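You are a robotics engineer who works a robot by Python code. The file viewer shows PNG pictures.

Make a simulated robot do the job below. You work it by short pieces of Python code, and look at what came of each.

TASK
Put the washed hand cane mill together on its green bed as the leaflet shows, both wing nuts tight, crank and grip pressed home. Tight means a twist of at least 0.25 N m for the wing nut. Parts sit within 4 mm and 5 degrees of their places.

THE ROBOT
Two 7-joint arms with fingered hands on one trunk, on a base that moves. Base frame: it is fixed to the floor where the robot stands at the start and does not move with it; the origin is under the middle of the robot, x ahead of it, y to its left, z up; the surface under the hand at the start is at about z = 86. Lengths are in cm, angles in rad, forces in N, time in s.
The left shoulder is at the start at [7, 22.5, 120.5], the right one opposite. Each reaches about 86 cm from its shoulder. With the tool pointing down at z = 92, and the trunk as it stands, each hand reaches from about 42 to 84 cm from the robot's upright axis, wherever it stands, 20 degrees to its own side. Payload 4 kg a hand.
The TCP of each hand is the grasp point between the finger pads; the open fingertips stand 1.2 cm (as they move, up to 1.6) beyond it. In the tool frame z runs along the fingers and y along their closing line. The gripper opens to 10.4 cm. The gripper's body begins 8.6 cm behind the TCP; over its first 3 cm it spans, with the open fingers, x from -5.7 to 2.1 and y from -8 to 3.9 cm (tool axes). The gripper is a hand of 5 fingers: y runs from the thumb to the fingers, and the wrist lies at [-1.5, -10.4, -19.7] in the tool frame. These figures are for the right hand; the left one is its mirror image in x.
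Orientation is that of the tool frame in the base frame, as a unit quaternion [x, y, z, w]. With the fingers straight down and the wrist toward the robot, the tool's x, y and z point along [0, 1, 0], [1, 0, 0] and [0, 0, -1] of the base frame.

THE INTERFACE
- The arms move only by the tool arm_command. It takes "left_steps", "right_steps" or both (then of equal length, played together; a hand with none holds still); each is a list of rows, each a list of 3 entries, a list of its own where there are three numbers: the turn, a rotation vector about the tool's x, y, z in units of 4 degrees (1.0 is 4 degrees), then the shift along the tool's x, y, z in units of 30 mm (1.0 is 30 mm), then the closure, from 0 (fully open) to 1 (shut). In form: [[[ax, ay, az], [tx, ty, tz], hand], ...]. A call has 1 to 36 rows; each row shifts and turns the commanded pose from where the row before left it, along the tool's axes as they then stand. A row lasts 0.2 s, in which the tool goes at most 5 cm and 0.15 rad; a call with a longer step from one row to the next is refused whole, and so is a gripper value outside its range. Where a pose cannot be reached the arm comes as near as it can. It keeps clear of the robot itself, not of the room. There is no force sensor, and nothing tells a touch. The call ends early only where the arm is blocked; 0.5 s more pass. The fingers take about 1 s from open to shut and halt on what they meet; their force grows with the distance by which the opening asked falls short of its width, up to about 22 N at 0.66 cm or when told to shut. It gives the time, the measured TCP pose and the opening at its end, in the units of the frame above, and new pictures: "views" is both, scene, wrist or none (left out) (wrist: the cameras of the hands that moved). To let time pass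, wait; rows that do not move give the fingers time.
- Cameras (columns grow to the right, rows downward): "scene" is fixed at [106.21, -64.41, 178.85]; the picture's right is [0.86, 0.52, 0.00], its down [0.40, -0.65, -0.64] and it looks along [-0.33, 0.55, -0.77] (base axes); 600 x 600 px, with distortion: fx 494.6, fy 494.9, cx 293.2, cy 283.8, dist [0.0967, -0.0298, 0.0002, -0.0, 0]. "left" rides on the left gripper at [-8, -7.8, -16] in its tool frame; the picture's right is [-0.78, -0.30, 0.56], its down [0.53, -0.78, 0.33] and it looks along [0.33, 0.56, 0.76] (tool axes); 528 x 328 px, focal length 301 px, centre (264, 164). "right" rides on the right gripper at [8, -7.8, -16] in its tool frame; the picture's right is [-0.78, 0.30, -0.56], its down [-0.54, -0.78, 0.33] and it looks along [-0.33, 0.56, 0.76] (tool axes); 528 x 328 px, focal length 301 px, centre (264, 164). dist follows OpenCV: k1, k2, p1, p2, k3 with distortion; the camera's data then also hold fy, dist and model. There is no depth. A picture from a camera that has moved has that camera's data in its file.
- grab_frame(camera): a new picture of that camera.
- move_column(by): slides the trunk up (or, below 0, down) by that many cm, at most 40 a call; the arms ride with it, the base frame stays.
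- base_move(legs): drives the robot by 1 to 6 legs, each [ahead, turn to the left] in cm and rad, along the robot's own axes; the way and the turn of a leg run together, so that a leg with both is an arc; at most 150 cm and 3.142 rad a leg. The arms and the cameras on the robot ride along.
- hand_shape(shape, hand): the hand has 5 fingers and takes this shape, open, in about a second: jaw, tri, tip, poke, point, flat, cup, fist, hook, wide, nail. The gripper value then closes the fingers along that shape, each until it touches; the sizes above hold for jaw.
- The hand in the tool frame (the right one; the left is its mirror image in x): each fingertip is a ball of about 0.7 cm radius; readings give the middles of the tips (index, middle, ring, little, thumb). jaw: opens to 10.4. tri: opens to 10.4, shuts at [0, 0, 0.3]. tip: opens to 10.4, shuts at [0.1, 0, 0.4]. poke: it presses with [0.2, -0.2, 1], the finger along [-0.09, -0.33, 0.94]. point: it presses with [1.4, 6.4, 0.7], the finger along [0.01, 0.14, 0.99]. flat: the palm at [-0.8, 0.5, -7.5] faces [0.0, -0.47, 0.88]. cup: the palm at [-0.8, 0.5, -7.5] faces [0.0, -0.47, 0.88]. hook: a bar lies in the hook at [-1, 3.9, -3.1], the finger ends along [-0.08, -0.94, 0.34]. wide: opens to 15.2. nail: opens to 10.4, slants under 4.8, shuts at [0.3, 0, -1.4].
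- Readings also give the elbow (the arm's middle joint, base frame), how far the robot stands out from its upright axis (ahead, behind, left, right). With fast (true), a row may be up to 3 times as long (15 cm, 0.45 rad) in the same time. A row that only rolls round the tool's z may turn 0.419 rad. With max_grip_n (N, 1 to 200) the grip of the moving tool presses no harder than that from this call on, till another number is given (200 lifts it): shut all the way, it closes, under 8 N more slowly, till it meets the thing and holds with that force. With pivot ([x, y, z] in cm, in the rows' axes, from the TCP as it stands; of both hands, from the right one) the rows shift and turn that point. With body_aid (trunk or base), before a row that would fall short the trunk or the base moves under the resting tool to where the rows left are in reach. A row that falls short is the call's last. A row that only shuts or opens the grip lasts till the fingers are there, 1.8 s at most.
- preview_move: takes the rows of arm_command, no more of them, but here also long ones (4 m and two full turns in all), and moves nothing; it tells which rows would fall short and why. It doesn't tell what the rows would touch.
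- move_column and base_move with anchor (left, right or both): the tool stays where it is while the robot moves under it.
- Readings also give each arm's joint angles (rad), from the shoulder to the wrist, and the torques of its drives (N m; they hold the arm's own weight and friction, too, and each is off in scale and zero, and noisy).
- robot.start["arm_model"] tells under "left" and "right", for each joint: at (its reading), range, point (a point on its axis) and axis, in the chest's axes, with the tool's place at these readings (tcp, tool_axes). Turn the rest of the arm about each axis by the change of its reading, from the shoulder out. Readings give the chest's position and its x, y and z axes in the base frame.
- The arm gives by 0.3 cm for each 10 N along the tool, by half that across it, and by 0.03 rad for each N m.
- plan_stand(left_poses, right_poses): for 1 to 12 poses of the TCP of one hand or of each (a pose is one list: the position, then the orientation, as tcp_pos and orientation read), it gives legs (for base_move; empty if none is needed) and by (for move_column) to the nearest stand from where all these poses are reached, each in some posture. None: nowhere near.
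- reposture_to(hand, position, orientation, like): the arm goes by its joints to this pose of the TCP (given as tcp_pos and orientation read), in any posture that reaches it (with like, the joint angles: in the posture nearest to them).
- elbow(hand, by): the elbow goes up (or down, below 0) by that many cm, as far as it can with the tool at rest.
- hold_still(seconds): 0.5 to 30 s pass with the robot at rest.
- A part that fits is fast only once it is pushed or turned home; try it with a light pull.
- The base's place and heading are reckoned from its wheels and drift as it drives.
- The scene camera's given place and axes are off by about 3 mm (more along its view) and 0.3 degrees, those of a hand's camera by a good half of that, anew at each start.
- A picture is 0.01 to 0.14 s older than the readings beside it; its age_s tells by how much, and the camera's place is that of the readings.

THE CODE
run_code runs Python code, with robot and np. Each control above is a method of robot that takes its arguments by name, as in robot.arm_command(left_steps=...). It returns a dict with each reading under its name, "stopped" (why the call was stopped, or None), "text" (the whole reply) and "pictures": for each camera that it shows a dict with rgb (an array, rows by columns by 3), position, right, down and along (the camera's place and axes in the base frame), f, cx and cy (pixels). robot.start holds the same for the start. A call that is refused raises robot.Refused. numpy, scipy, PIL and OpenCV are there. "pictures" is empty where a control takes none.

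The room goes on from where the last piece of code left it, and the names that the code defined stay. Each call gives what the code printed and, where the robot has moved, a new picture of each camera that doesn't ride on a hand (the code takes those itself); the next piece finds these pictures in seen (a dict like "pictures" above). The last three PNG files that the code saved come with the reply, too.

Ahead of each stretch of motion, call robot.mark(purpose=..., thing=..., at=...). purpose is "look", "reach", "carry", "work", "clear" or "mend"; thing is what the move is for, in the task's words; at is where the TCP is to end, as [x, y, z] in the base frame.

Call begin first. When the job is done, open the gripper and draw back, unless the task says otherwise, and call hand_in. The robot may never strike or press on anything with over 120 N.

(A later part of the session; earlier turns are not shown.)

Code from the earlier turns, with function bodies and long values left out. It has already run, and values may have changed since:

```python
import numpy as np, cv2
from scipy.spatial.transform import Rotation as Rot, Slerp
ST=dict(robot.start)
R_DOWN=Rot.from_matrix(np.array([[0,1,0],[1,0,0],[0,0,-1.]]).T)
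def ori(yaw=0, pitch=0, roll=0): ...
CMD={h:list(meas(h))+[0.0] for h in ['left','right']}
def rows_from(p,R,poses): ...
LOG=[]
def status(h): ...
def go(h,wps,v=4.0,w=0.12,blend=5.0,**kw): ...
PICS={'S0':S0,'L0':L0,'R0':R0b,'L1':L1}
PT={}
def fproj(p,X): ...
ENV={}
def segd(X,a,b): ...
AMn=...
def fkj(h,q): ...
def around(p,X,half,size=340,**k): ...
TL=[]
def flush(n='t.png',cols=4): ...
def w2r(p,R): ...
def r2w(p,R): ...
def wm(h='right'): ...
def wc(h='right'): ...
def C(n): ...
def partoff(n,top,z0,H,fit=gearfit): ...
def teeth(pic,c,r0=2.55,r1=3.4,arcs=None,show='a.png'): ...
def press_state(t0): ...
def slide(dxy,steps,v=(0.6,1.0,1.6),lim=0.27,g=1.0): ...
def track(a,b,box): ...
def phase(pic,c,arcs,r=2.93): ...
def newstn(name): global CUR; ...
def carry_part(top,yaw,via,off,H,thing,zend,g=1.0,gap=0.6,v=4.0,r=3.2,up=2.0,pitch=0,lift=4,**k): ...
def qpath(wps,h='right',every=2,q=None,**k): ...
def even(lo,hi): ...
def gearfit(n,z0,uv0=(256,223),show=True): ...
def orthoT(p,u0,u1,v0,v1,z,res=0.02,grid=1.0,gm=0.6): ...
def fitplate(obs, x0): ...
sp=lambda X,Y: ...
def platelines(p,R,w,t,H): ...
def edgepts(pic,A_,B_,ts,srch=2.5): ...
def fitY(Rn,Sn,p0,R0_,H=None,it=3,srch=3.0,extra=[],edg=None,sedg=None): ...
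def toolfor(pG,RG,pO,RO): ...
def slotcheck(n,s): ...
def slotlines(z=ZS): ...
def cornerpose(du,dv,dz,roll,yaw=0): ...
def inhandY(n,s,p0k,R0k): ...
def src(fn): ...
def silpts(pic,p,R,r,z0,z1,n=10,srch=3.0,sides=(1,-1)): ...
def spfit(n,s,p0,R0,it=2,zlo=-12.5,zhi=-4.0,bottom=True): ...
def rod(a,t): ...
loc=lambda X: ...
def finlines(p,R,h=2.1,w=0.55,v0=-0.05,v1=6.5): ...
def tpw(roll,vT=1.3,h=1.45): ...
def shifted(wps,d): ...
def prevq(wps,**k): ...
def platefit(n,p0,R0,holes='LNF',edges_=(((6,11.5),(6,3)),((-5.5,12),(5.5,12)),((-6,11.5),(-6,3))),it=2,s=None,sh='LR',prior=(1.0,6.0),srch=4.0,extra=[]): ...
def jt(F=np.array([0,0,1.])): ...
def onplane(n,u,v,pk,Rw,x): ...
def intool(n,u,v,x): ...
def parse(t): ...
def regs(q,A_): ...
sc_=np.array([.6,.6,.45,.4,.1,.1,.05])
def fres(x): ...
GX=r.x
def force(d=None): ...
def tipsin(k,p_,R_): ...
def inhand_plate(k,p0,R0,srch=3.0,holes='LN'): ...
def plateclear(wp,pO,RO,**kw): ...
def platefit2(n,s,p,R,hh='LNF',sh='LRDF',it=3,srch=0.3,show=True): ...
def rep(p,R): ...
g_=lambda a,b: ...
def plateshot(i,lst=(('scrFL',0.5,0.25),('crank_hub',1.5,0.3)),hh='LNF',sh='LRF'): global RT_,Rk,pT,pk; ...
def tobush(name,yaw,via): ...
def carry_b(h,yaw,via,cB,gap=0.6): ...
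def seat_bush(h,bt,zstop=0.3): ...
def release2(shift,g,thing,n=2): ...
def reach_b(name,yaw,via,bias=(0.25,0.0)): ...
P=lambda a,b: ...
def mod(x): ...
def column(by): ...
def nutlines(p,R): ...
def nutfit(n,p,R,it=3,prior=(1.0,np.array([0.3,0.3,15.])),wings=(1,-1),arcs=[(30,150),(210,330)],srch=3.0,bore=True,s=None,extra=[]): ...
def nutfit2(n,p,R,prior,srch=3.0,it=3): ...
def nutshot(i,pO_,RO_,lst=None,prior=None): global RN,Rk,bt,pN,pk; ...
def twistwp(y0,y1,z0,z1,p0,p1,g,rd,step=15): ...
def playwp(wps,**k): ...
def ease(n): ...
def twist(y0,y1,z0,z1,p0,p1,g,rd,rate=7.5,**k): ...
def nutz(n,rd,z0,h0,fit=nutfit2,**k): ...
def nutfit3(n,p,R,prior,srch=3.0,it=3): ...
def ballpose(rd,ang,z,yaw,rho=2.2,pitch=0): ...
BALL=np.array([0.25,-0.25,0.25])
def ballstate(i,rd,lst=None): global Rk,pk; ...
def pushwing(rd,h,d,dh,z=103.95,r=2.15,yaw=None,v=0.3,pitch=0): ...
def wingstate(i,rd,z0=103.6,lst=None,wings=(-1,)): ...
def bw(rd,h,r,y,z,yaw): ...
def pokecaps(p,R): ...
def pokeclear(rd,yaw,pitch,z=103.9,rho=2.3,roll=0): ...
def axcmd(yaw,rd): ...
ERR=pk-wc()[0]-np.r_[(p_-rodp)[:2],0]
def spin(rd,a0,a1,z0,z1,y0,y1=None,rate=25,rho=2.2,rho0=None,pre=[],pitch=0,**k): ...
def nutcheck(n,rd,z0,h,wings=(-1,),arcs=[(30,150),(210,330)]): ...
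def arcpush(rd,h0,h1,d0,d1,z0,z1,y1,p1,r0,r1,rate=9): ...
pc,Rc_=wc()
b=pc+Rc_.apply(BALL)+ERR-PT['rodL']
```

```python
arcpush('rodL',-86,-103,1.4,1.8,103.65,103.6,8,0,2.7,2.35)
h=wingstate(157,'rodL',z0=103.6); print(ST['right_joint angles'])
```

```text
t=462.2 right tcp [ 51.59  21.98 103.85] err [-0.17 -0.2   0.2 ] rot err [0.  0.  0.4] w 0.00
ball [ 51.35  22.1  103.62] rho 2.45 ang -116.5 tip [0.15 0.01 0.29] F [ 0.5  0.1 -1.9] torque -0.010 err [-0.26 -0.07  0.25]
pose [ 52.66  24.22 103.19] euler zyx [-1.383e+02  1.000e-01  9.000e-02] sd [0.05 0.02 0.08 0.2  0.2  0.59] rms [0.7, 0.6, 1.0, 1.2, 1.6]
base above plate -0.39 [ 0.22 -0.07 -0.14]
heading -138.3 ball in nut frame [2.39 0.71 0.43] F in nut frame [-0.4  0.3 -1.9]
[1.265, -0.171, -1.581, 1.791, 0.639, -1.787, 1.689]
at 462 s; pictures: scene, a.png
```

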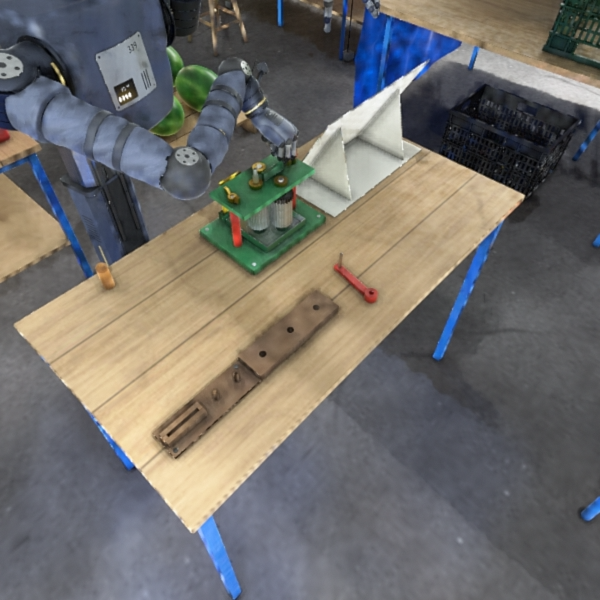

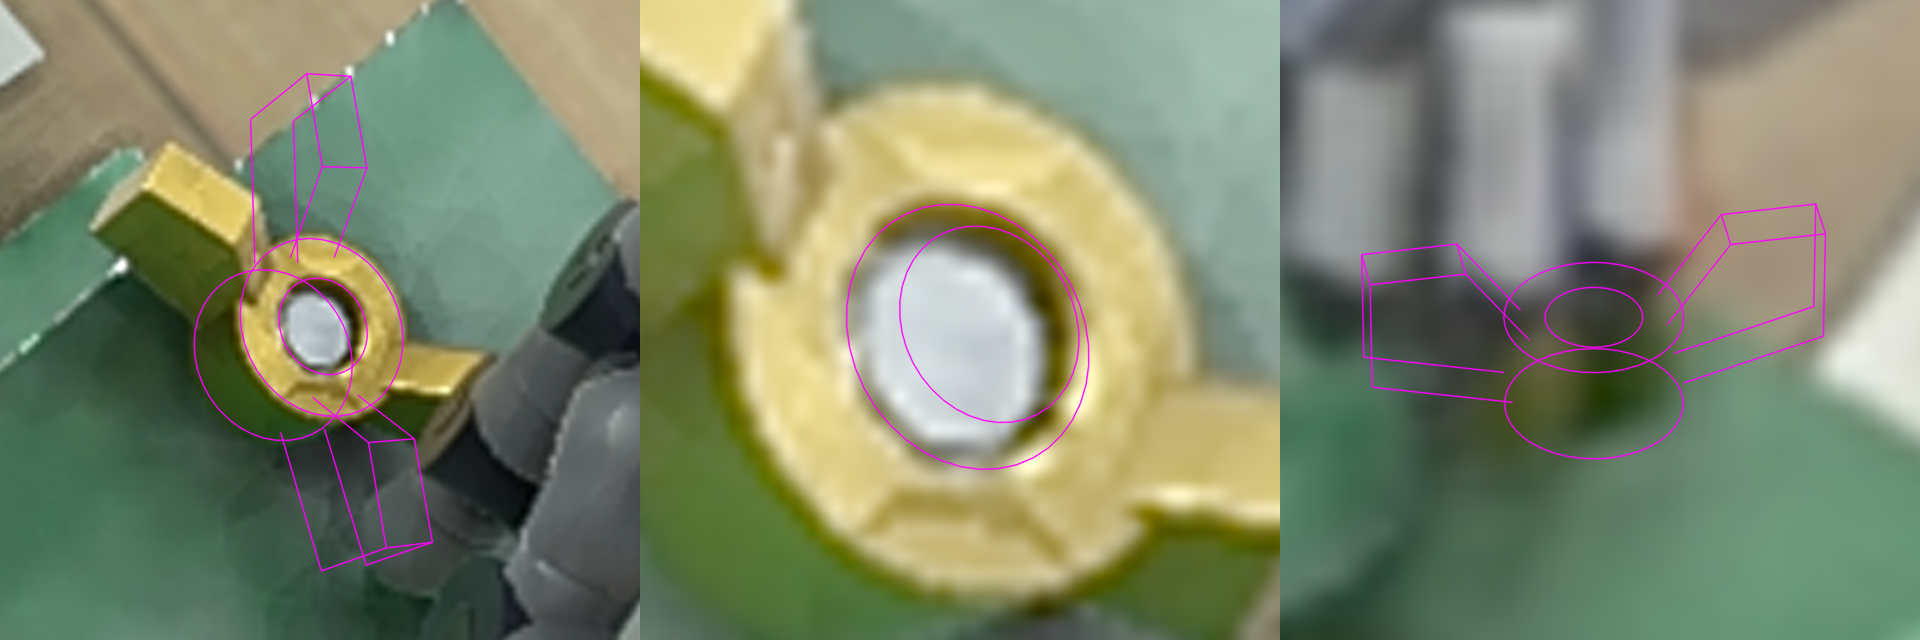

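```python
p_,R_=nutcheck('R157','rodL',103.6,-87,wings=(-1,))
from PIL import Image
Image.fromarray(PICS['R157']['rgb'].astype(np.uint8)).resize((1584,984),Image.LANCZOS).save('b.png')
print(ST['right_fingertips'])
```

```text
pose [ 52.38  24.36 103.67] euler zyx [-8.177e+01  2.000e-02  5.000e-02] sd [0.05 0.02 0.08 0.2  0.2  0.48] rms [0.3, 0.7, 0.5, 0.5, 0.1]
base above plate 0.09 [-0.06  0.07  0.34]
[[0.15, 0.01, 0.29], [-0.85, -0.31, -4.67], [-2.46, -0.69, -5.53], [-3.73, -0.9, -6.26], [0.62, -0.24, -4.13]]
at 462 s; pictures: a.png, b.png
```

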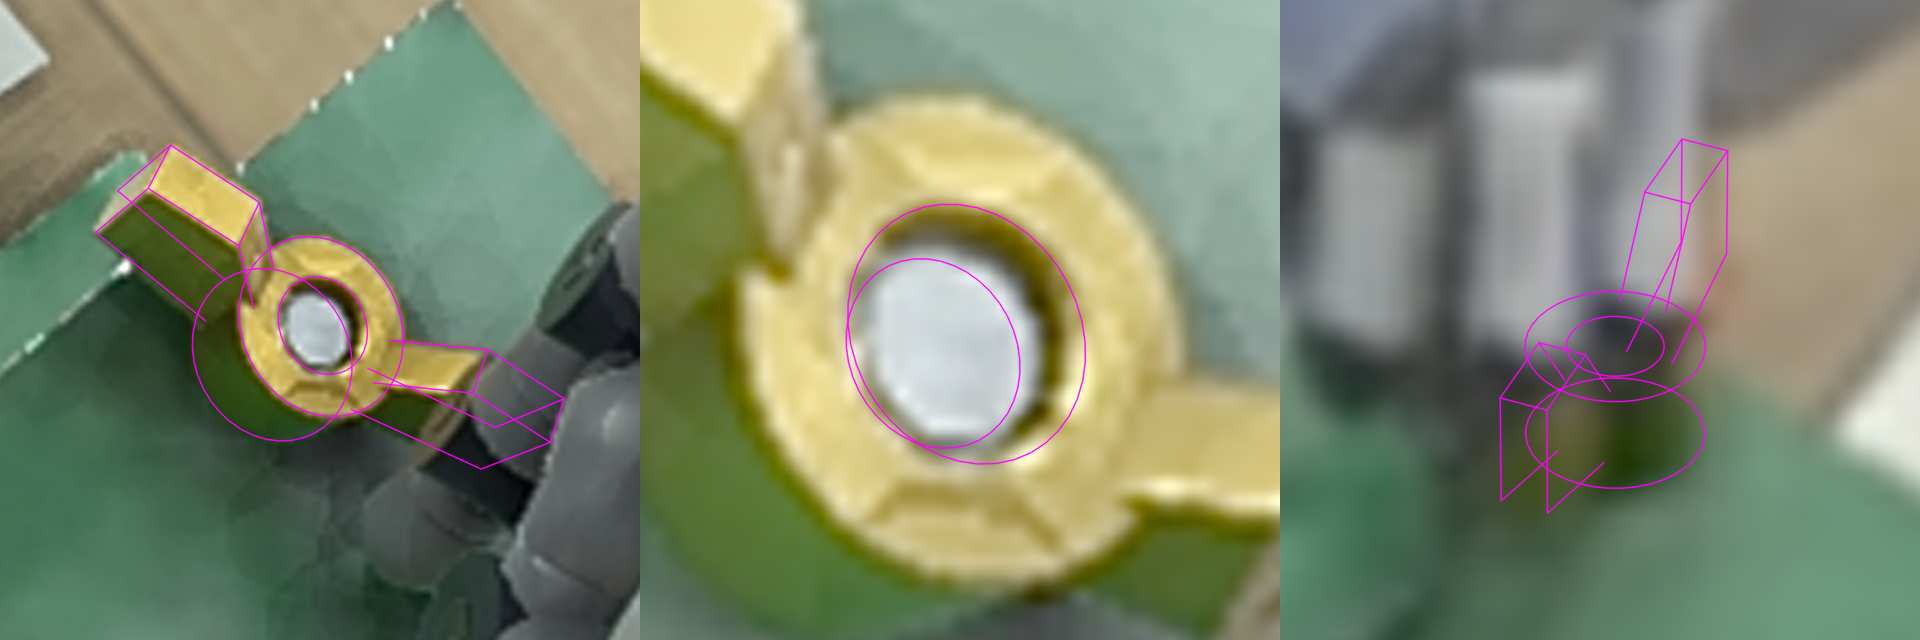

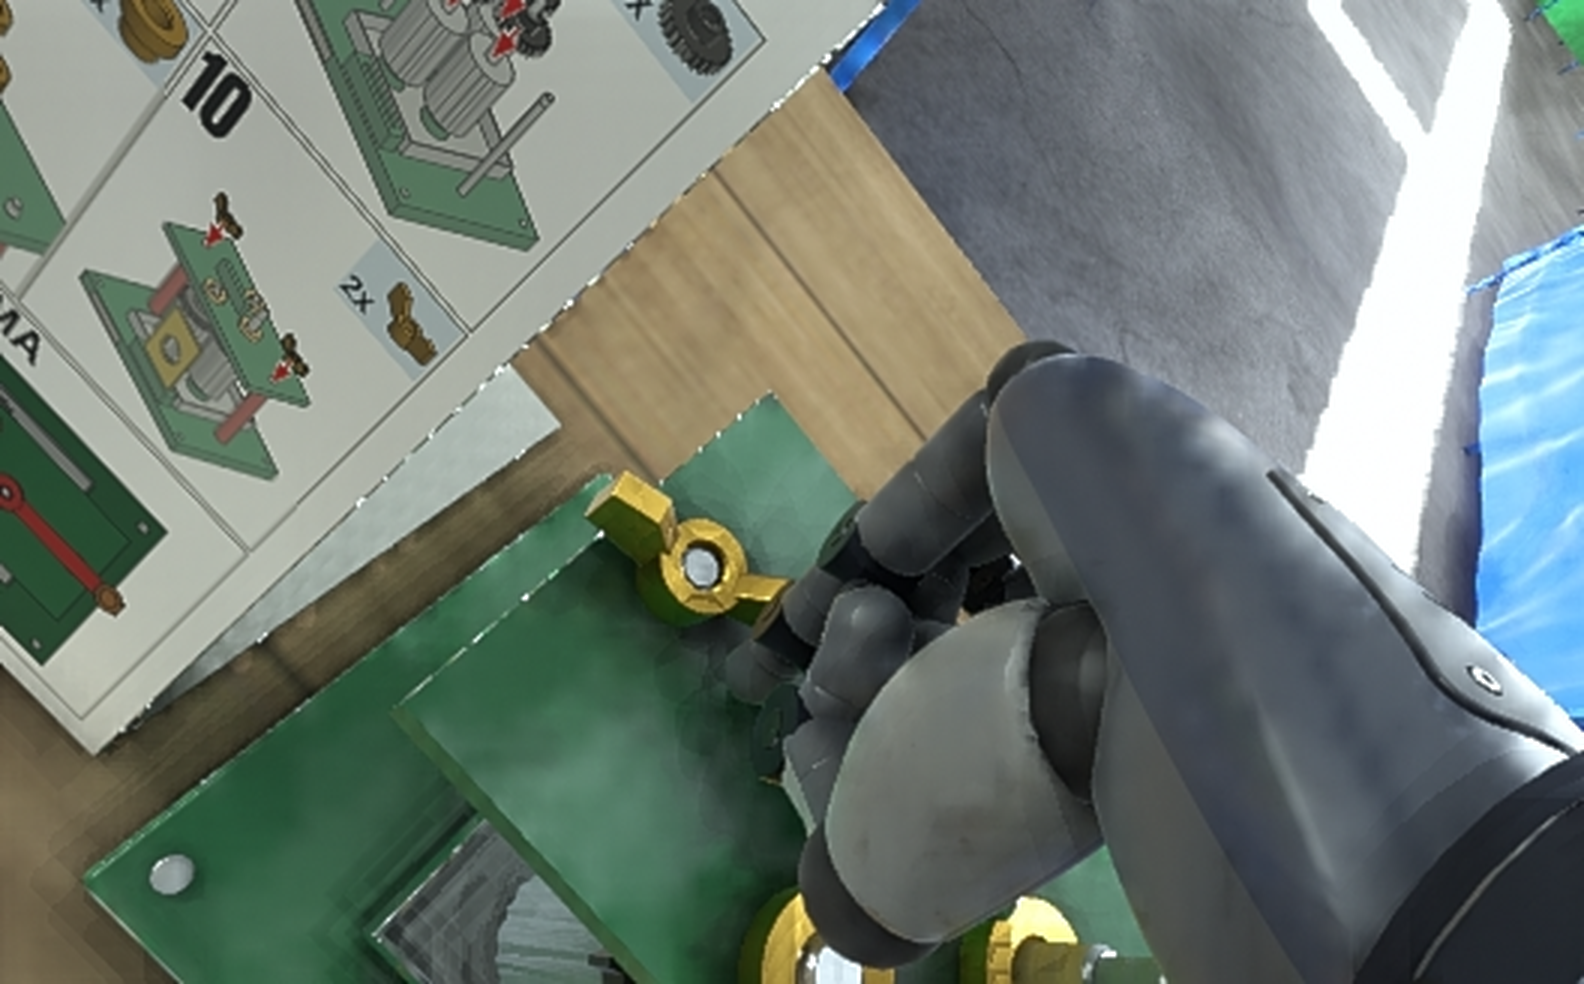

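```python
pc,Rc_=wc()
wps=[(pc+[-0.1,0,2.3],Rc_,0.0), bw('rodL',-82,2.1,1.6,105.9,12), bw('rodL',-82,2.1,1.45,103.6,12)]
print(prevq(wps))
robot.mark(purpose='mend',thing='wing nut',at=[float(x) for x in wps[-1][0]])
go('right',wps,v=1.5,blend=0.8)
print(force())
arcpush('rodL',-82,-93,-0.45,1.5,103.6,103.6,8,0,2.1,2.1,rate=4)
h=wingstate(158,'rodL',z0=103.6); print(ST['right_joint angles'])
```

```text
ok
t=463.7 right tcp [ 54.56  22.3  103.89] err [-0.26 -0.14  0.24] rot err [-0.1  0.1  0.2] w 0.00
(-0.2, array([ 0. , -0.4, -0. ]), array([-0.2 ,  0.45, -0.1 ,  0.18, -0.  , -0.08, -0.01]))
t=465.0 right tcp [ 52.98  22.1  104.05] err [ 0.52 -0.12  0.4 ] rot err [-0.1 -0.2  0.3] w 0.00
ball [ 53.45  22.35 103.55] rho 2.19 ang -62.7 tip [0.13 0.79 0.52] F [-9.8 -2.5 -3.8] torque 0.215 err [0.35 0.05 0.41]
pose [ 52.34  24.45 103.72] euler zyx [-8.242e+01 -9.000e-02  1.000e-02] sd [0.04 0.02 0.07 0.2  0.2  0.44] rms [0.3, 0.7, 0.5, 0.5, 0.3]
base above plate 0.14 [-0.1   0.15  0.39]
heading -82.4 ball in nut frame [ 2.22  0.82 -0.18] F in nut frame [  1.2 -10.   -3.8]
[1.295, -0.166, -1.588, 1.765, 0.658, -1.756, 1.682]
at 465 s; pictures: scene, a.png
```

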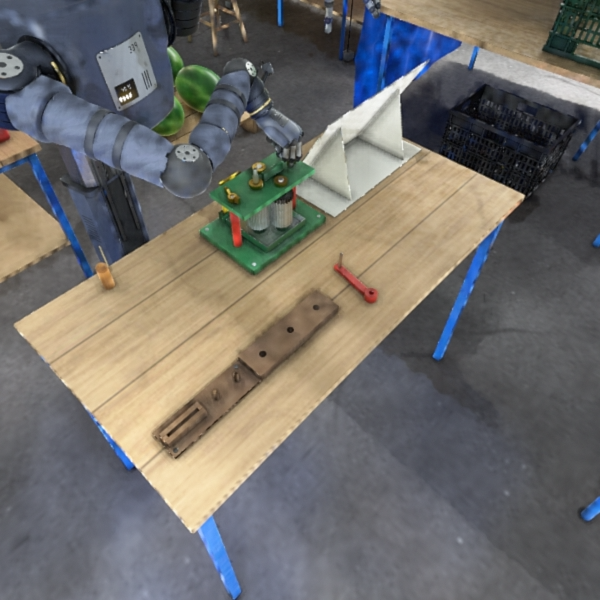

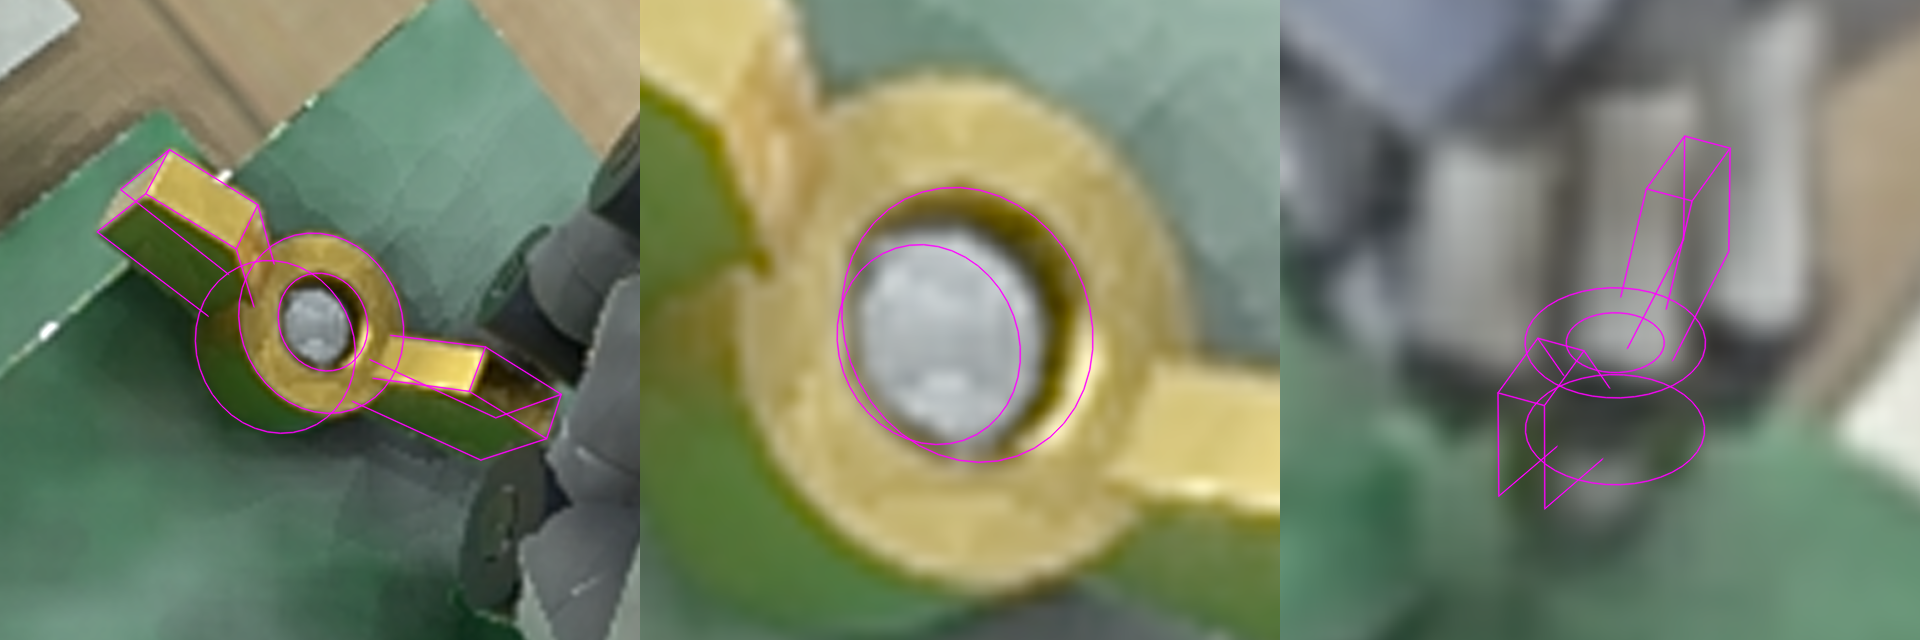

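```python
for i in range(140,159):
    n='R%d'%i
    if n in PICS:
        p=PICS[n]; cm=r2w(p['cmd'][0],p['cmd'][1]); tc=r2w(*p['tcp'][:2])
        print(n,p['tips'][0],'cmd',cm[0].round(2),'err',(tc[0]-cm[0]).round(2),'ori',(cm[1]*R_DOWN.inv()).as_euler('ZYX',degrees=True).round(0), 'g',p['cmd'][2])
print(LOG[-1])
```

```text
R140 [ 0.2  -0.06  0.32] cmd [ 50.2    3.86 104.06] err [-0.02 -0.16  0.14] ori [100.   0.   0.] g 0.0
R141 [ 0.34 -0.26  0.15] cmd [ 49.98   6.96 104.01] err [-0.44  0.13  0.24] ori [100.   0.   0.] g 0.0
R142 [ 0.32 -0.22  0.17] cmd [ 50.4    6.38 104.01] err [-0.44  0.09  0.32] ori [100.   0.   0.] g 0.0
R143 [0.18 0.23 0.47] cmd [ 50.57   4.3  103.78] err [-0.17  0.64  0.67] ori [70.  0.  0.] g 0.0
R144 [0.37 0.99 0.57] cmd [ 50.12   3.54 103.86] err [-0.02  0.58  0.8 ] ori [70.  0.  0.] g 0.0
R145 [0.43 0.67 0.46] cmd [ 50.64   3.65 103.76] err [-0.05  0.71  0.72] ori [70.  0.  0.] g 0.0
R146 [0.06 0.62 0.42] cmd [ 50.81   3.38 103.66] err [-0.03  0.63  0.72] ori [66.  0.  0.] g 0.0
R147 [0.82 5.43 0.35] cmd [82.57 -2.84 90.54] err [-0.04  0.17  0.25] ori [-34.   0.   0.] g 0.0
R148 [0.72 2.09 0.38] cmd [82.92 -2.85 87.11] err [-0.12  0.11  0.23] ori [-34.   0.   0.] g 0.745
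R149 [0.9  1.35 0.29] cmd [ 52.45  24.41 105.  ] err [-0.28 -0.05  0.24] ori [85.  0.  0.] g 0.89
R150 [0.9  1.22 0.33] cmd [ 52.69  24.44 103.74] err [-0.18 -0.31  0.41] ori [85. -5. -0.] g 0.89
R151 [0.88 1.27 0.3 ] cmd [ 52.47  24.44 103.8 ] err [-0.09 -0.05  0.2 ] ori [-9. -4.  0.] g 0.89
R152 [0.07 0.61 0.51] cmd [ 54.47  22.47 107.73] err [-0.09 -0.18  0.22] ori [ 50. -18.   0.] g 0.0
R153 [ 0.34 -0.43  0.12] cmd [ 54.51  22.75 104.07] err [-0.03 -0.08  0.14] ori [ 50. -18.   0.] g 0.0
R154 [ 0.33 -0.13  0.11] cmd [ 55.08  24.88 103.97] err [-0.08  0.03  0.25] ori [ 50. -18.   0.] g 0.0
R155 [ 0.38 -0.25  0.06] cmd [ 54.75  22.46 103.77] err [0.09 0.13 0.16] ori [38. -4. -0.] g 0.0
R156 [0.12 0.37 0.33] cmd [ 52.74  21.44 103.7 ] err [ 0.39 -0.27  0.3 ] ori [14.  0.  0.] g 0.0
R157 [0.15 0.01 0.29] cmd [ 51.63  22.02 103.65] err [-0.17 -0.2   0.2 ] ori [8. 0. 0.] g 0.0
R158 [0.13 0.79 0.52] cmd [ 52.33  22.06 103.65] err [ 0.52 -0.12  0.4 ] ori [8. 0. 0.] g 0.0
clock: 465.0
left_tcp_pos: [52.69, 51.87, 125.61]
left_orientation: [0.54, 0.822, 0.105, 0.149]
left_grip_width: 10.35
left_shape: jaw
left_fingertips: [[-0.59, 5.8, 0.32], [1.07, 5.97, 0.36], [2.75, 5.96, 0.04], [4.33, 5.68, -1.92], [-0.08, -5.86, 0.16]]
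left_joint angles: [1.236, 2.115, -0.979, 2.349, 1.239, -0.876, 0.981]
left_joint torques: [-0.58, 4.56, 5.72, -1.89, -0.62, 0.69, 0.02]
left_elbow: [6.13, 56.36, 136.83]
right_tcp_pos: [52.98, 22.1, 104.05]
right_orientation: [0.653, 0.757, 0.001, 0.002]
right_grip_width: 0.0
right_shape: poke
right_fingertips: [[0.13, 0.79, 0.52], [-0.85, -0.31, -4.67], [-2.46, -0.69, -5.53], [-3.73, -0.9, -6.26], [0.62, -0.24, -4.13]]
right_joint angles: [1.295, -0.166, -1.588, 1.765, 0.658, -1.756, 1.682]
right_joint torques: [9.48, -4.83, 5.06, 3.72, 1.56, 0.02, -0.13]
right_elbow: [51.24, -10.64, 121.89]
right joints allow a turn about the tool's z of: [0.524, -2.967]
trunk travel left (down, up): [-80.2, 13.8]
robot x, y, heading: [13.08, 4.42, -0.004]
stands out: [45.8, 27.0, 58.7, 30.8]
chest position: [13.5, 4.45, 130.64]
chest axes: [[1.0, -0.0025, -0.0016], [0.0025, 1.0, -0.0006], [0.0016, 0.0006, 1.0]]
at 465 s; pictures: none, as the robot has not moved
```

```python
import re,json
def parse(t):
    d={}
    for l in t.split('\n'):
        if ': ' in l:
            k,v=l.split(': ',1)
            try: d[k]=json.loads(v)
            except: pass
    return d
LL=[parse(t) for t in LOG[-45:]]
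print('scales',GX[21:28].round(3),'zero',GX[28:35].round(2),'sc_',sc_)
for d in LL:
    if d.get('right_shape')!='poke' or 'right_joint torques' not in d: continue
    fz,F,e=force(d); q=np.array(d['right_joint angles']); A_=np.array(d['chest axes'])
    p_,R_,J,P_=fkj('right',q); Jw=J[:3].T@A_/100
    print(d['clock'],np.round(d['right_tcp_pos'],2),'tip',d['right_fingertips'][0],'F',F,'e',e,'res',(e-Jw@F).round(2))
```

```text
scales [-0.031  0.049 -0.003  0.01   0.007 -0.021 -0.   ] zero [ 0.04  0.32  0.31 -0.51  0.   -0.02  0.  ] sc_ [0.6  0.6  0.45 0.4  0.1  0.1  0.05]
at 465 s; pictures: none, as the robot has not moved
```

```python
def parse(t):
    d={}
    for l in t.split('\n'):
        if ': ' in l:
            k,v=l.split(': ',1)
            try: d[k]=json.loads(v)
            except: d[k]=v
    return d
LL=[parse(t) for t in LOG[-45:]]
for d in LL:
    if d.get('right_shape')!='poke' or 'right_joint torques' not in d: continue
    fz,F,e=force(d); q=np.array(d['right_joint angles']); A_=np.array(d['chest axes'])
    p_,R_,J,P_=fkj('right',q); Jw=J[:3].T@A_/100
    print(d['clock'],np.round(d['right_tcp_pos'],2),'tip',d['right_fingertips'][0],'F',F,'e',e,'res',(e-Jw@F).round(2))
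print(Jw.round(3))
```

```text
396.6 [ 47.99   2.39 104.43] tip [0.34, -0.25, 0.2] F [-1.5  0.5 -1.1] e [-0.94  0.22 -0.51  0.47  0.33  0.08 -0.03] res [-0.24  0.67 -0.13 -0.26  0.14  0.06 -0.08]
400.4 [ 50.36   3.85 104.2 ] tip [0.2, -0.06, 0.32] F [-2.1 -1.7 -0.1] e [-0.77 -0.32 -0.62  0.42  0.36 -0.51  0.02] res [-0.19 -0.28  0.1  -0.5   0.11 -0.02 -0.05]
406.4 [ 49.72   7.24 104.25] tip [0.34, -0.26, 0.15] F [ 5.1 -2.5 -1.5] e [ 0.56  1.96 -0.63 -2.51 -0.8  -0.37 -0.25] res [-0.35  0.16  0.18 -0.06  0.05 -0.   -0.04]
407.5 [ 50.14   6.61 104.33] tip [0.32, -0.22, 0.17] F [ 4.5 -5.9 -1.4] e [ 0.72  2.64 -1.73 -2.11 -0.81 -1.02 -0.27] res [-0.05  0.13 -0.02  0.12  0.06 -0.   -0.06]
409.4 [ 50.58   5.09 104.45] tip [0.18, 0.23, 0.47] F [  2.9 -16.9  -6.2] e [-1.87  3.71 -5.84 -1.61  0.   -4.   -0.51] res [-0.73 -0.46  0.76  0.31 -0.07 -0.09  0.02]
410.4 [ 50.28   4.27 104.66] tip [0.37, 0.99, 0.57] F [ -2.  -16.7  -6.5] e [-2.79  2.76 -6.6   0.38  0.79 -3.47 -0.45] res [-0.31 -0.21  0.37  0.01  0.05  0.02 -0.07]
413.3 [ 50.78   4.51 104.48] tip [0.43, 0.67, 0.46] F [ -1.  -16.5  -5.2] e [-1.96  3.42 -6.27 -0.48  0.63 -3.4  -0.47] res [-0.1   0.08  0.15 -0.29  0.11  0.06 -0.07]
416.6 [ 50.97   4.16 104.38] tip [0.06, 0.62, 0.42] F [ -0.4 -15.4  -7.8] e [-3.08  3.06 -6.32 -0.76  0.65 -3.52 -0.42] res [-0.57 -0.25  0.57 -0.1   0.02 -0.06  0.02]
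421.6 [82.73 -2.42 90.81] tip [0.21, 0.05, 0.34] F [ 0.7 -0.6 -1.2] e [-0.74  0.26 -0.1  -0.46 -0.04 -0.12  0.07] res [-0.27 -0.31  0.23 -0.17  0.   -0.06  0.07]
450.5 [ 52.15  22.28 104.41] tip [0.34, -0.43, 0.12] F [-2.2  1.  -1.4] e [-0.62 -1.27 -0.83  0.79  0.45  0.42  0.04] res [ 0.4  -0.18 -0.09 -0.05  0.02  0.02 -0.02]
453.4 [ 54.61  22.83 104.21] tip [0.34, -0.43, 0.12] F [-1.7 -1.5 -1. ] e [-1.12  0.33 -0.86  0.59  0.41 -0.1   0.03] res [-0.33  0.31  0.07  0.05 -0.02 -0.03  0.05]
456.9 [ 55.12  25.07 104.22] tip [0.33, -0.13, 0.11] F [-1.5 -4.2 -0.2] e [-0.63  1.33 -0.69  0.2   0.45 -0.48 -0.09] res [-0.17  0.24  0.3  -0.13  0.02  0.01  0.  ]
459.3 [ 54.97  22.76 103.93] tip [0.38, -0.25, 0.06] F [-4.7 -6.7 -1. ] e [-1.51  0.33 -1.68  0.85  1.35 -0.88 -0.21] res [ 0.09 -0.5   0.42 -0.53  0.06  0.01 -0.03]
460.9 [ 53.27  21.33 104.  ] tip [0.12, 0.37, 0.33] F [-9.5  0.9 -2.4] e [-3.55 -3.03 -1.15  3.03  2.01  0.81 -0.  ] res [-0.23  0.65  0.27  0.09  0.01  0.02  0.02]
462.2 [ 51.59  21.98 103.85] tip [0.15, 0.01, 0.29] F [ 0.5  0.1 -1.9] e [-0.7   0.06 -0.55 -0.41  0.09 -0.03  0.01] res [-0.24 -0.32  0.01 -0.07 -0.01 -0.02  0.02]
463.7 [ 54.56  22.3  103.89] tip [0.38, 0.07, 0.28] F [ 0.  -0.4 -0. ] e [-0.2   0.45 -0.1   0.18 -0.   -0.08 -0.01] res [-0.2   0.29 -0.03  0.21 -0.02  0.01  0.  ]
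465.0 [ 52.98  22.1  104.05] tip [0.13, 0.79, 0.52] F [-9.8 -2.5 -3.8] e [-3.97 -2.38 -2.1   2.52  2.4   0.05 -0.14] res [-0.14  0.02  0.2  -0.11  0.02 -0.04  0.05]
[[ 0.266 -0.001  0.324]
 [ 0.386 -0.385 -0.11 ]
 [ 0.065  0.165  0.328]
 [-0.319  0.062  0.089]
 [-0.187 -0.059 -0.106]
 [-0.063  0.212  0.   ]
 [ 0.007  0.037  0.009]]
at 465 s; pictures: none, as the robot has not moved
```

```python
print(AMn['right']['lo'].round(2),AMn['right']['hi'].round(2))
def bw2(rd,h,r,y,z,yaw,pitch):
    R=ori(yaw,pitch); return (np.r_[PT[rd][:2],z]+Rot.from_euler('z',h,degrees=True).apply([r,y,0])-R.apply(BALL)-ERR,R,0.0)
for yaw,pitch in [(20,-15),(20,-22),(30,-18),(30,-24),(38,-22)]:
    w=[bw2('rodL',-102,2.1,-0.9,103.6,yaw,pitch)]
    print(yaw,pitch,prevq(w),pokeclear('rodL',yaw,pitch)); qpath(w,every=50)
```

```text
[-1.15 -0.4  -2.57  0.03 -2.86 -2.01 -3.  ] [2.97 2.57 2.57 2.51 2.86 2.01 3.  ]
20 -15 ok {'leaf': (-0.8, 'palm'), 'fin': (0.8, 'tip')}
[ 52.  22. 104.] [ 1.28 -0.15 -1.49  1.64  0.91 -1.64  1.37] [ 51. -11. 122.]
20 -22 ok {'leaf': (-1.1, 'palm'), 'fin': (0.8, 'tip')}
[ 52.  22. 104.] [ 1.27 -0.17 -1.45  1.54  1.01 -1.66  1.28] [ 51. -10. 121.]
30 -18 ok {'leaf': (-1.4, 'palm'), 'fin': (0.8, 'tip')}
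[ 52.  22. 104.] [ 1.3  -0.14 -1.49  1.6   1.   -1.57  1.16] [ 52. -11. 122.]
30 -24 ok {'leaf': (-1.7, 'palm'), 'fin': (0.8, 'tip')}
[ 52.  22. 104.] [ 1.29 -0.18 -1.45  1.5   1.08 -1.61  1.09] [ 51. -10. 122.]
38 -22 ok {'leaf': (-1.7, 'palm'), 'fin': (0.8, 'tip')}
[ 52.  22. 104.] [ 1.31 -0.16 -1.48  1.52  1.09 -1.54  0.98] [ 52. -11. 123.]
at 465 s; pictures: scene
```

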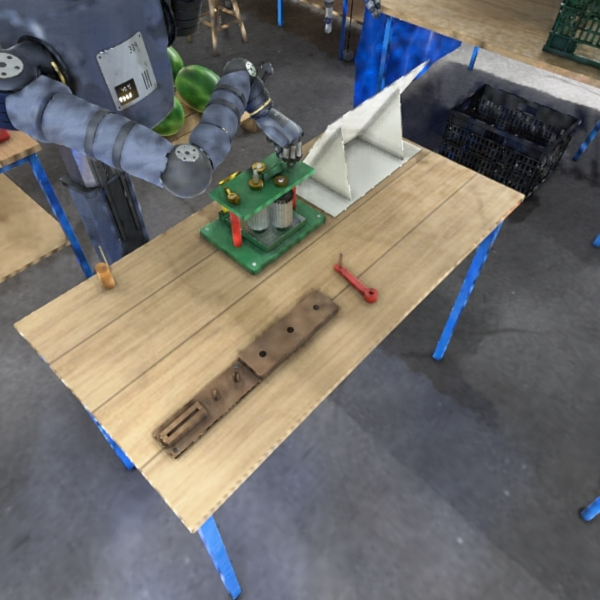

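```python
def pokec(p,R,keys=('leaf','fin','mD','bN','bF')):
    return {k:min((round(float(segd(ENV[k],a_,b_)-r),1),nm) for nm,a_,b_,r in pokecaps(p,R)) for k in keys}
print('now',pokec(*wm()[:2]))
for yaw,pitch in [(10,-20),(20,-15),(20,-22),(30,-18),(30,-24)]:
    for h,y in [(-85,0.2),(-105,0.2)]:
        w=bw2('rodL',h,2.3,y,103.6,yaw,pitch); print(yaw,pitch,h,pokec(w[0],w[1]))
```

```text
now {'leaf': (5.1, 'idx'), 'fin': (1.0, 'tip'), 'mD': (5.7, 'curl'), 'bN': (4.7, 'curl'), 'bF': (2.9, 'curl')}
10 -20 -85 {'leaf': (4.3, 'palm'), 'fin': (1.3, 'tip'), 'mD': (7.0, 'curl'), 'bN': (5.3, 'tip'), 'bF': (2.3, 'curl')}
10 -20 -105 {'leaf': (4.2, 'palm'), 'fin': (1.0, 'tip'), 'mD': (6.5, 'curl'), 'bN': (4.7, 'tip'), 'bF': (2.2, 'curl')}
20 -15 -85 {'leaf': (3.6, 'palm'), 'fin': (1.3, 'tip'), 'mD': (7.7, 'curl'), 'bN': (5.3, 'tip'), 'bF': (2.8, 'curl')}
20 -15 -105 {'leaf': (3.7, 'palm'), 'fin': (1.0, 'tip'), 'mD': (7.1, 'curl'), 'bN': (4.7, 'tip'), 'bF': (2.7, 'curl')}
20 -22 -85 {'leaf': (3.4, 'palm'), 'fin': (1.3, 'tip'), 'mD': (8.0, 'curl'), 'bN': (5.3, 'tip'), 'bF': (2.8, 'curl')}
20 -22 -105 {'leaf': (3.4, 'palm'), 'fin': (1.0, 'tip'), 'mD': (7.4, 'curl'), 'bN': (4.7, 'tip'), 'bF': (2.6, 'curl')}
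30 -18 -85 {'leaf': (2.8, 'palm'), 'fin': (1.3, 'tip'), 'mD': (7.8, 'thenar'), 'bN': (5.3, 'tip'), 'bF': (3.3, 'curl')}
30 -18 -105 {'leaf': (2.9, 'palm'), 'fin': (1.0, 'tip'), 'mD': (7.7, 'thenar'), 'bN': (4.7, 'tip'), 'bF': (3.1, 'curl')}
30 -24 -85 {'leaf': (2.5, 'palm'), 'fin': (1.3, 'tip'), 'mD': (8.3, 'thenar'), 'bN': (5.3, 'tip'), 'bF': (3.3, 'curl')}
30 -24 -105 {'leaf': (2.5, 'palm'), 'fin': (1.0, 'tip'), 'mD': (8.1, 'thenar'), 'bN': (4.7, 'tip'), 'bF': (3.1, 'curl')}
at 465 s; pictures: none, as the robot has not moved
```

```python
grip_=None
def arcpush2(rd,h0,h1,d0,d1,z0,z1,y1,p1,r0,r1,rate=9,**kw):
    y0,p0,_=(wc()[1]*R_DOWN.inv()).as_euler('ZYX',degrees=True); p0=-p0; n=int(np.ceil(max(abs(h1-h0)/rate,abs(y1-y0)/6,abs(p1-p0)/4)))+2; wps=[]
    for f in ease(n):
        wps.append(bw2(rd,h0+(h1-h0)*f**2,r0+(r1-r0)*f,0.99-(d0+(d1-d0)*f**2),z0+(z1-z0)*f,y0+(y1-y0)*f,p0+(p1-p0)*f))
    s=robot.preview_move(right_steps=rows_from(CMD['right'][0],CMD['right'][1],[tuple(w2r(w[0],w[1]))+(0.0,) for w in wps]))['text']
    if 'every row' not in s: print(s[:300]); return
    robot.mark(purpose='work',thing='wing nut',at=[float(x) for x in wps[-1][0]]); return playwp(wps,**kw)
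arcpush2('rodL',-93,-99,1.5,1.65,103.6,103.5,22,-20,2.1,2.2,max_grip_n=200)
h=wingstate(159,'rodL',z0=103.6); print(ST['right_joint angles'])
```

```text
t=466.9 right tcp [ 53.17  21.96 103.69] err [ 0.98 -0.36  0.24] rot err [-0.1 -0.4 -0.1] w 0.00
ball [ 53.1   22.34 103.49] rho 2.07 ang -71.3 tip [0.21 0.18 0.23] F [-19.7  -0.1  -1.2] torque 0.386 err [ 1.04 -0.05  0.31]
pose [ 52.59  24.37 103.54] euler zyx [-97.61   0.15  -0.  ] sd [0.02 0.02 0.08 0.2  0.2  0.4 ] rms [0.5, 0.7, 0.5, 0.3, 0.6]
base above plate -0.04 [0.15 0.08 0.21]
heading -97.6 ball in nut frame [ 1.95  0.78 -0.05] F in nut frame [  2.7 -19.5  -1.2]
[1.342, -0.143, -1.497, 1.56, 1.047, -1.59, 1.279]
at 467 s; pictures: scene, a.png
```

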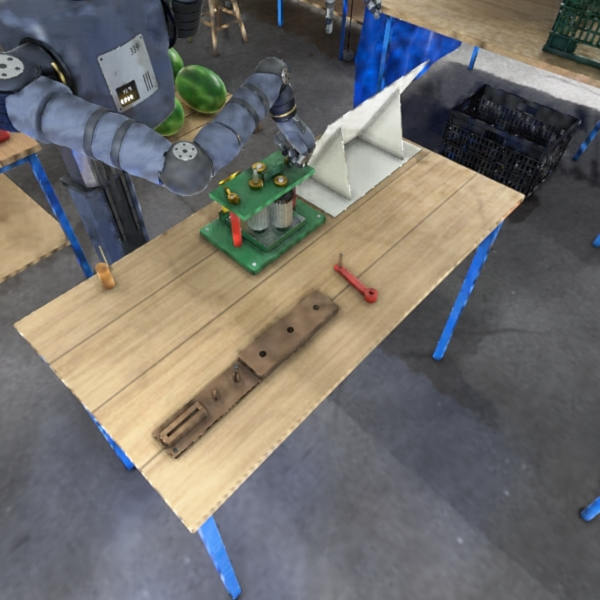

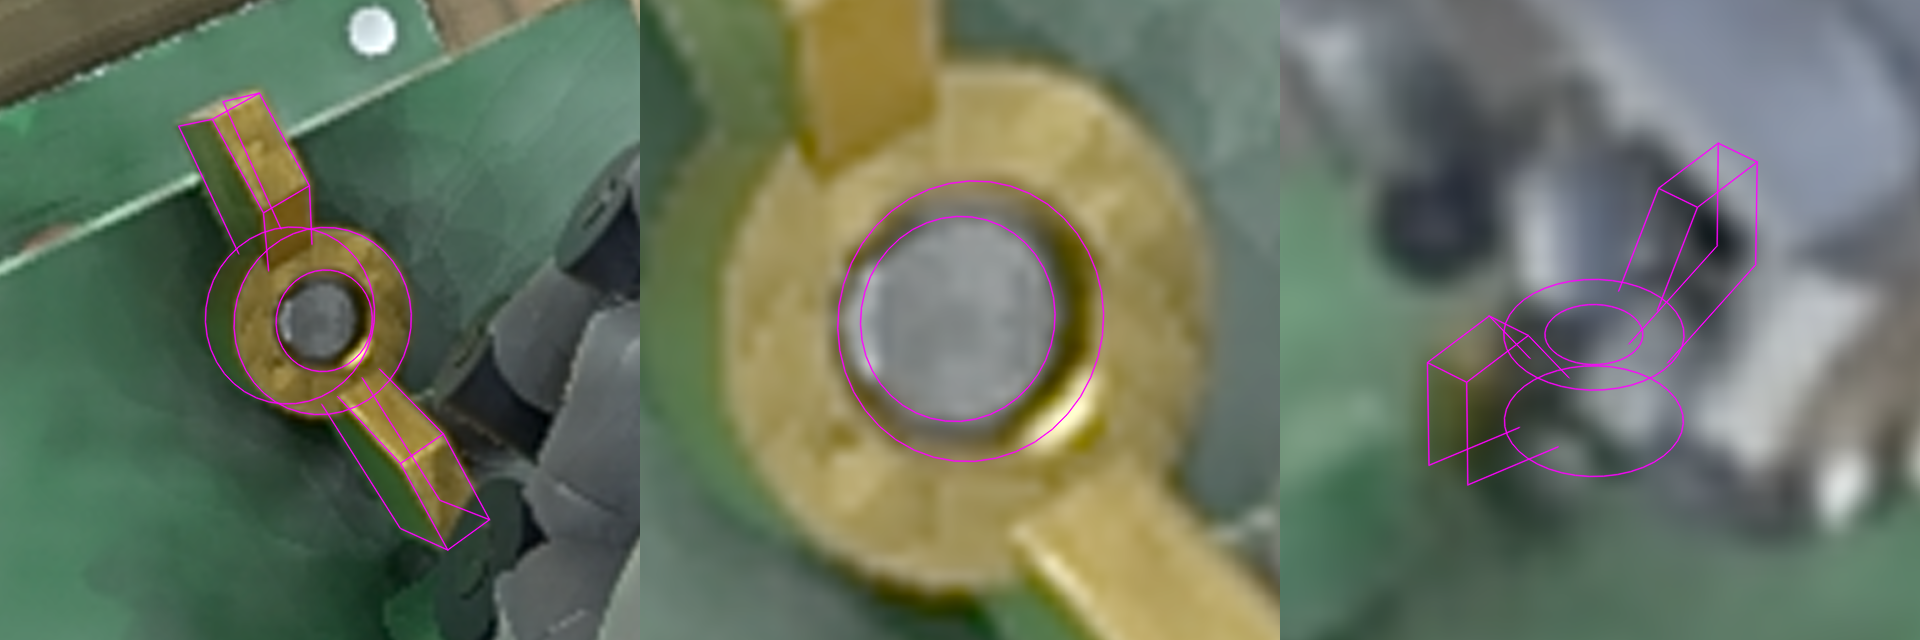

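```python
TL.clear()
Xc=(PT['crank_hub']+PT['crank_pin'])/2; Xc[2]=87.5
lst=[]
for n,p in PICS.items():
    if p.get('cam') in('right','left'):
        try: c=C(n)
        except: continue
        d=(Xc-c['position'])@c['along']
        if d<5: continue
        uv=fproj(c,np.array([PT['crank_hub'],PT['crank_pin']]))
        if (uv[:,0]>10).all() and (uv[:,0]<518).all() and (uv[:,1]>5).all() and (uv[:,1]<323).all() and d<45: lst.append((n,round(d,1)))
print(lst)
for n in ['R147','R136','R107']:
    im=around(C(n),Xc,8.5,size=640); cv2.putText(im,n,(4,16),0,0.55,(255,255,0),1); TL.append(im)
flush('a.png',3)
```

```text
[('R10', np.float64(32.3)), ('R11', np.float64(33.0)), ('R12', np.float64(32.5)), ('R13', np.float64(31.4)), ('R17', np.float64(38.0)), ('R18', np.float64(37.0)), ('R19', np.float64(37.0)), ('R23', np.float64(43.6)), ('R24', np.float64(42.8)), ('R26', np.float64(38.7)), ('R39', np.float64(44.8)), ('R40', np.float64(43.1)), ('R61', np.float64(36.4)), ('R62', np.float64(36.4)), ('R64', np.float64(39.2)), ('R70', np.float64(39.6)), ('R72', np.float64(44.7)), ('R74', np.float64(37.4)), ('R78', np.float64(44.1)), ('R136', np.float64(44.6))]
at 467 s; pictures: a.png
```

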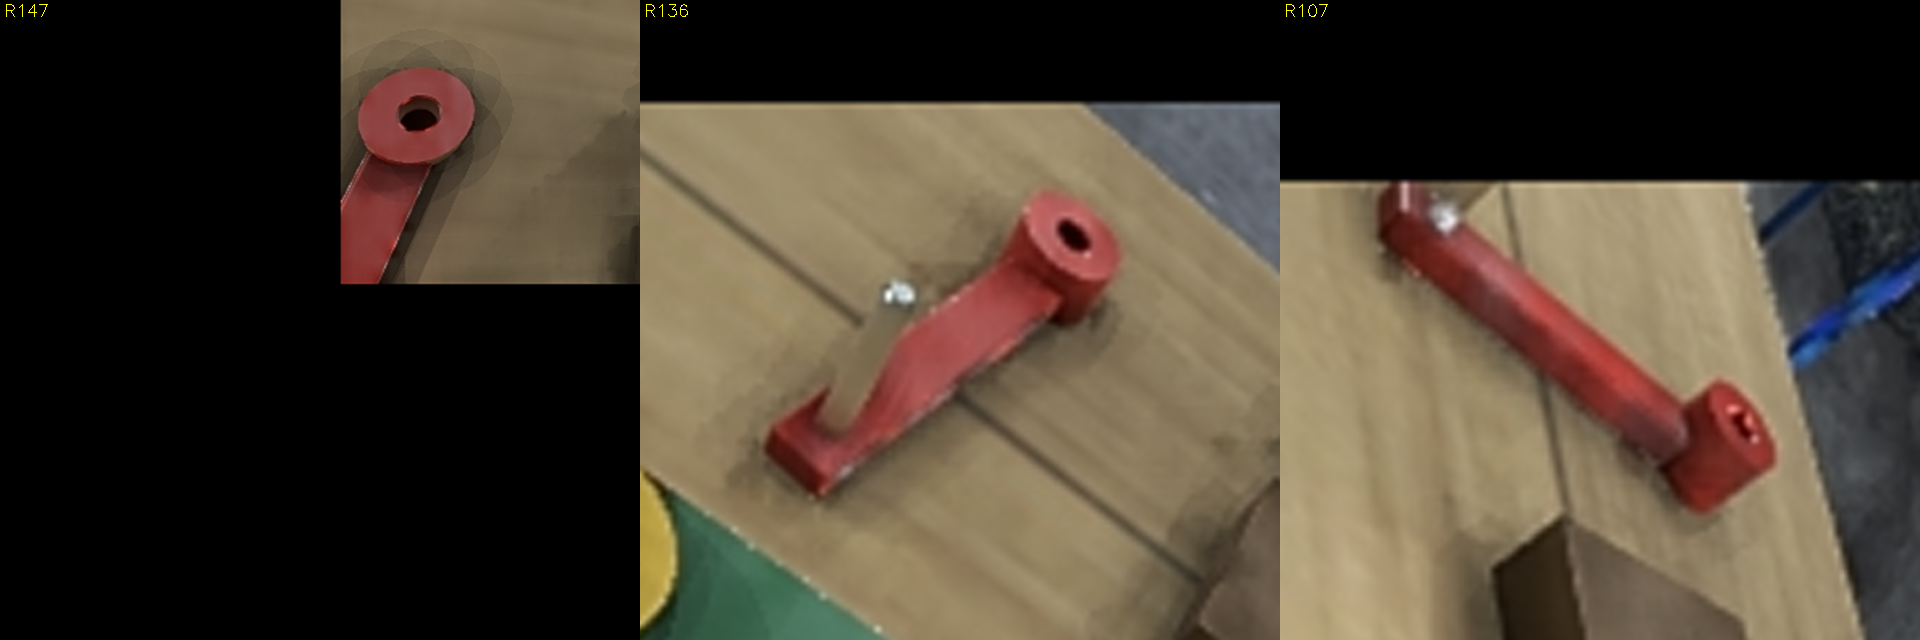

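```python
TL.clear()
for n in ['R147','R148']:
    im=around(C(n),PT['crank_hub'],1.8,size=480); cv2.putText(im,n,(4,16),0,0.55,(255,255,0),1); TL.append(im)
lst=[]
for n,p in PICS.items():
    if p.get('cam')=='right':
        try: c=C(n)
        except: continue
        X=PT['mDt']; d=(X-c['position'])@c['along']
        if d<3: continue
        uv=fproj(c,X)[0]
        if 15<uv[0]<513 and 15<uv[1]<313 and d<24 and int(re.sub(r'\D','',n) or 0)>100: lst.append((round(float(d),1),n))
lst.sort(); print(lst)
for d,n in lst[:10]:
    im=around(C(n),PT['mDt']-[0,0,0.8],2.2,size=480); cv2.putText(im,n,(4,16),0,0.55,(255,255,0),1); TL.append(im)
flush('a.png',4)
```

```text
[(12.7, 'R119'), (12.9, 'R120'), (14.2, 'R103'), (14.6, 'R136'), (14.8, 'R118'), (16.6, 'R127'), (16.7, 'R128'), (19.1, 'R115'), (19.7, 'R114'), (19.9, 'R133'), (19.9, 'R146'), (20.0, 'R134'), (20.0, 'R143'), (20.2, 'R145'), (20.3, 'R141'), (20.5, 'R132'), (20.5, 'R142'), (20.6, 'R113'), (20.7, 'R144'), (21.0, 'R151'), (21.2, 'R126'), (21.4, 'R135'), (22.1, 'R140'), (22.8, 'R112'), (23.2, 'R139')]
at 467 s; pictures: a.png
```

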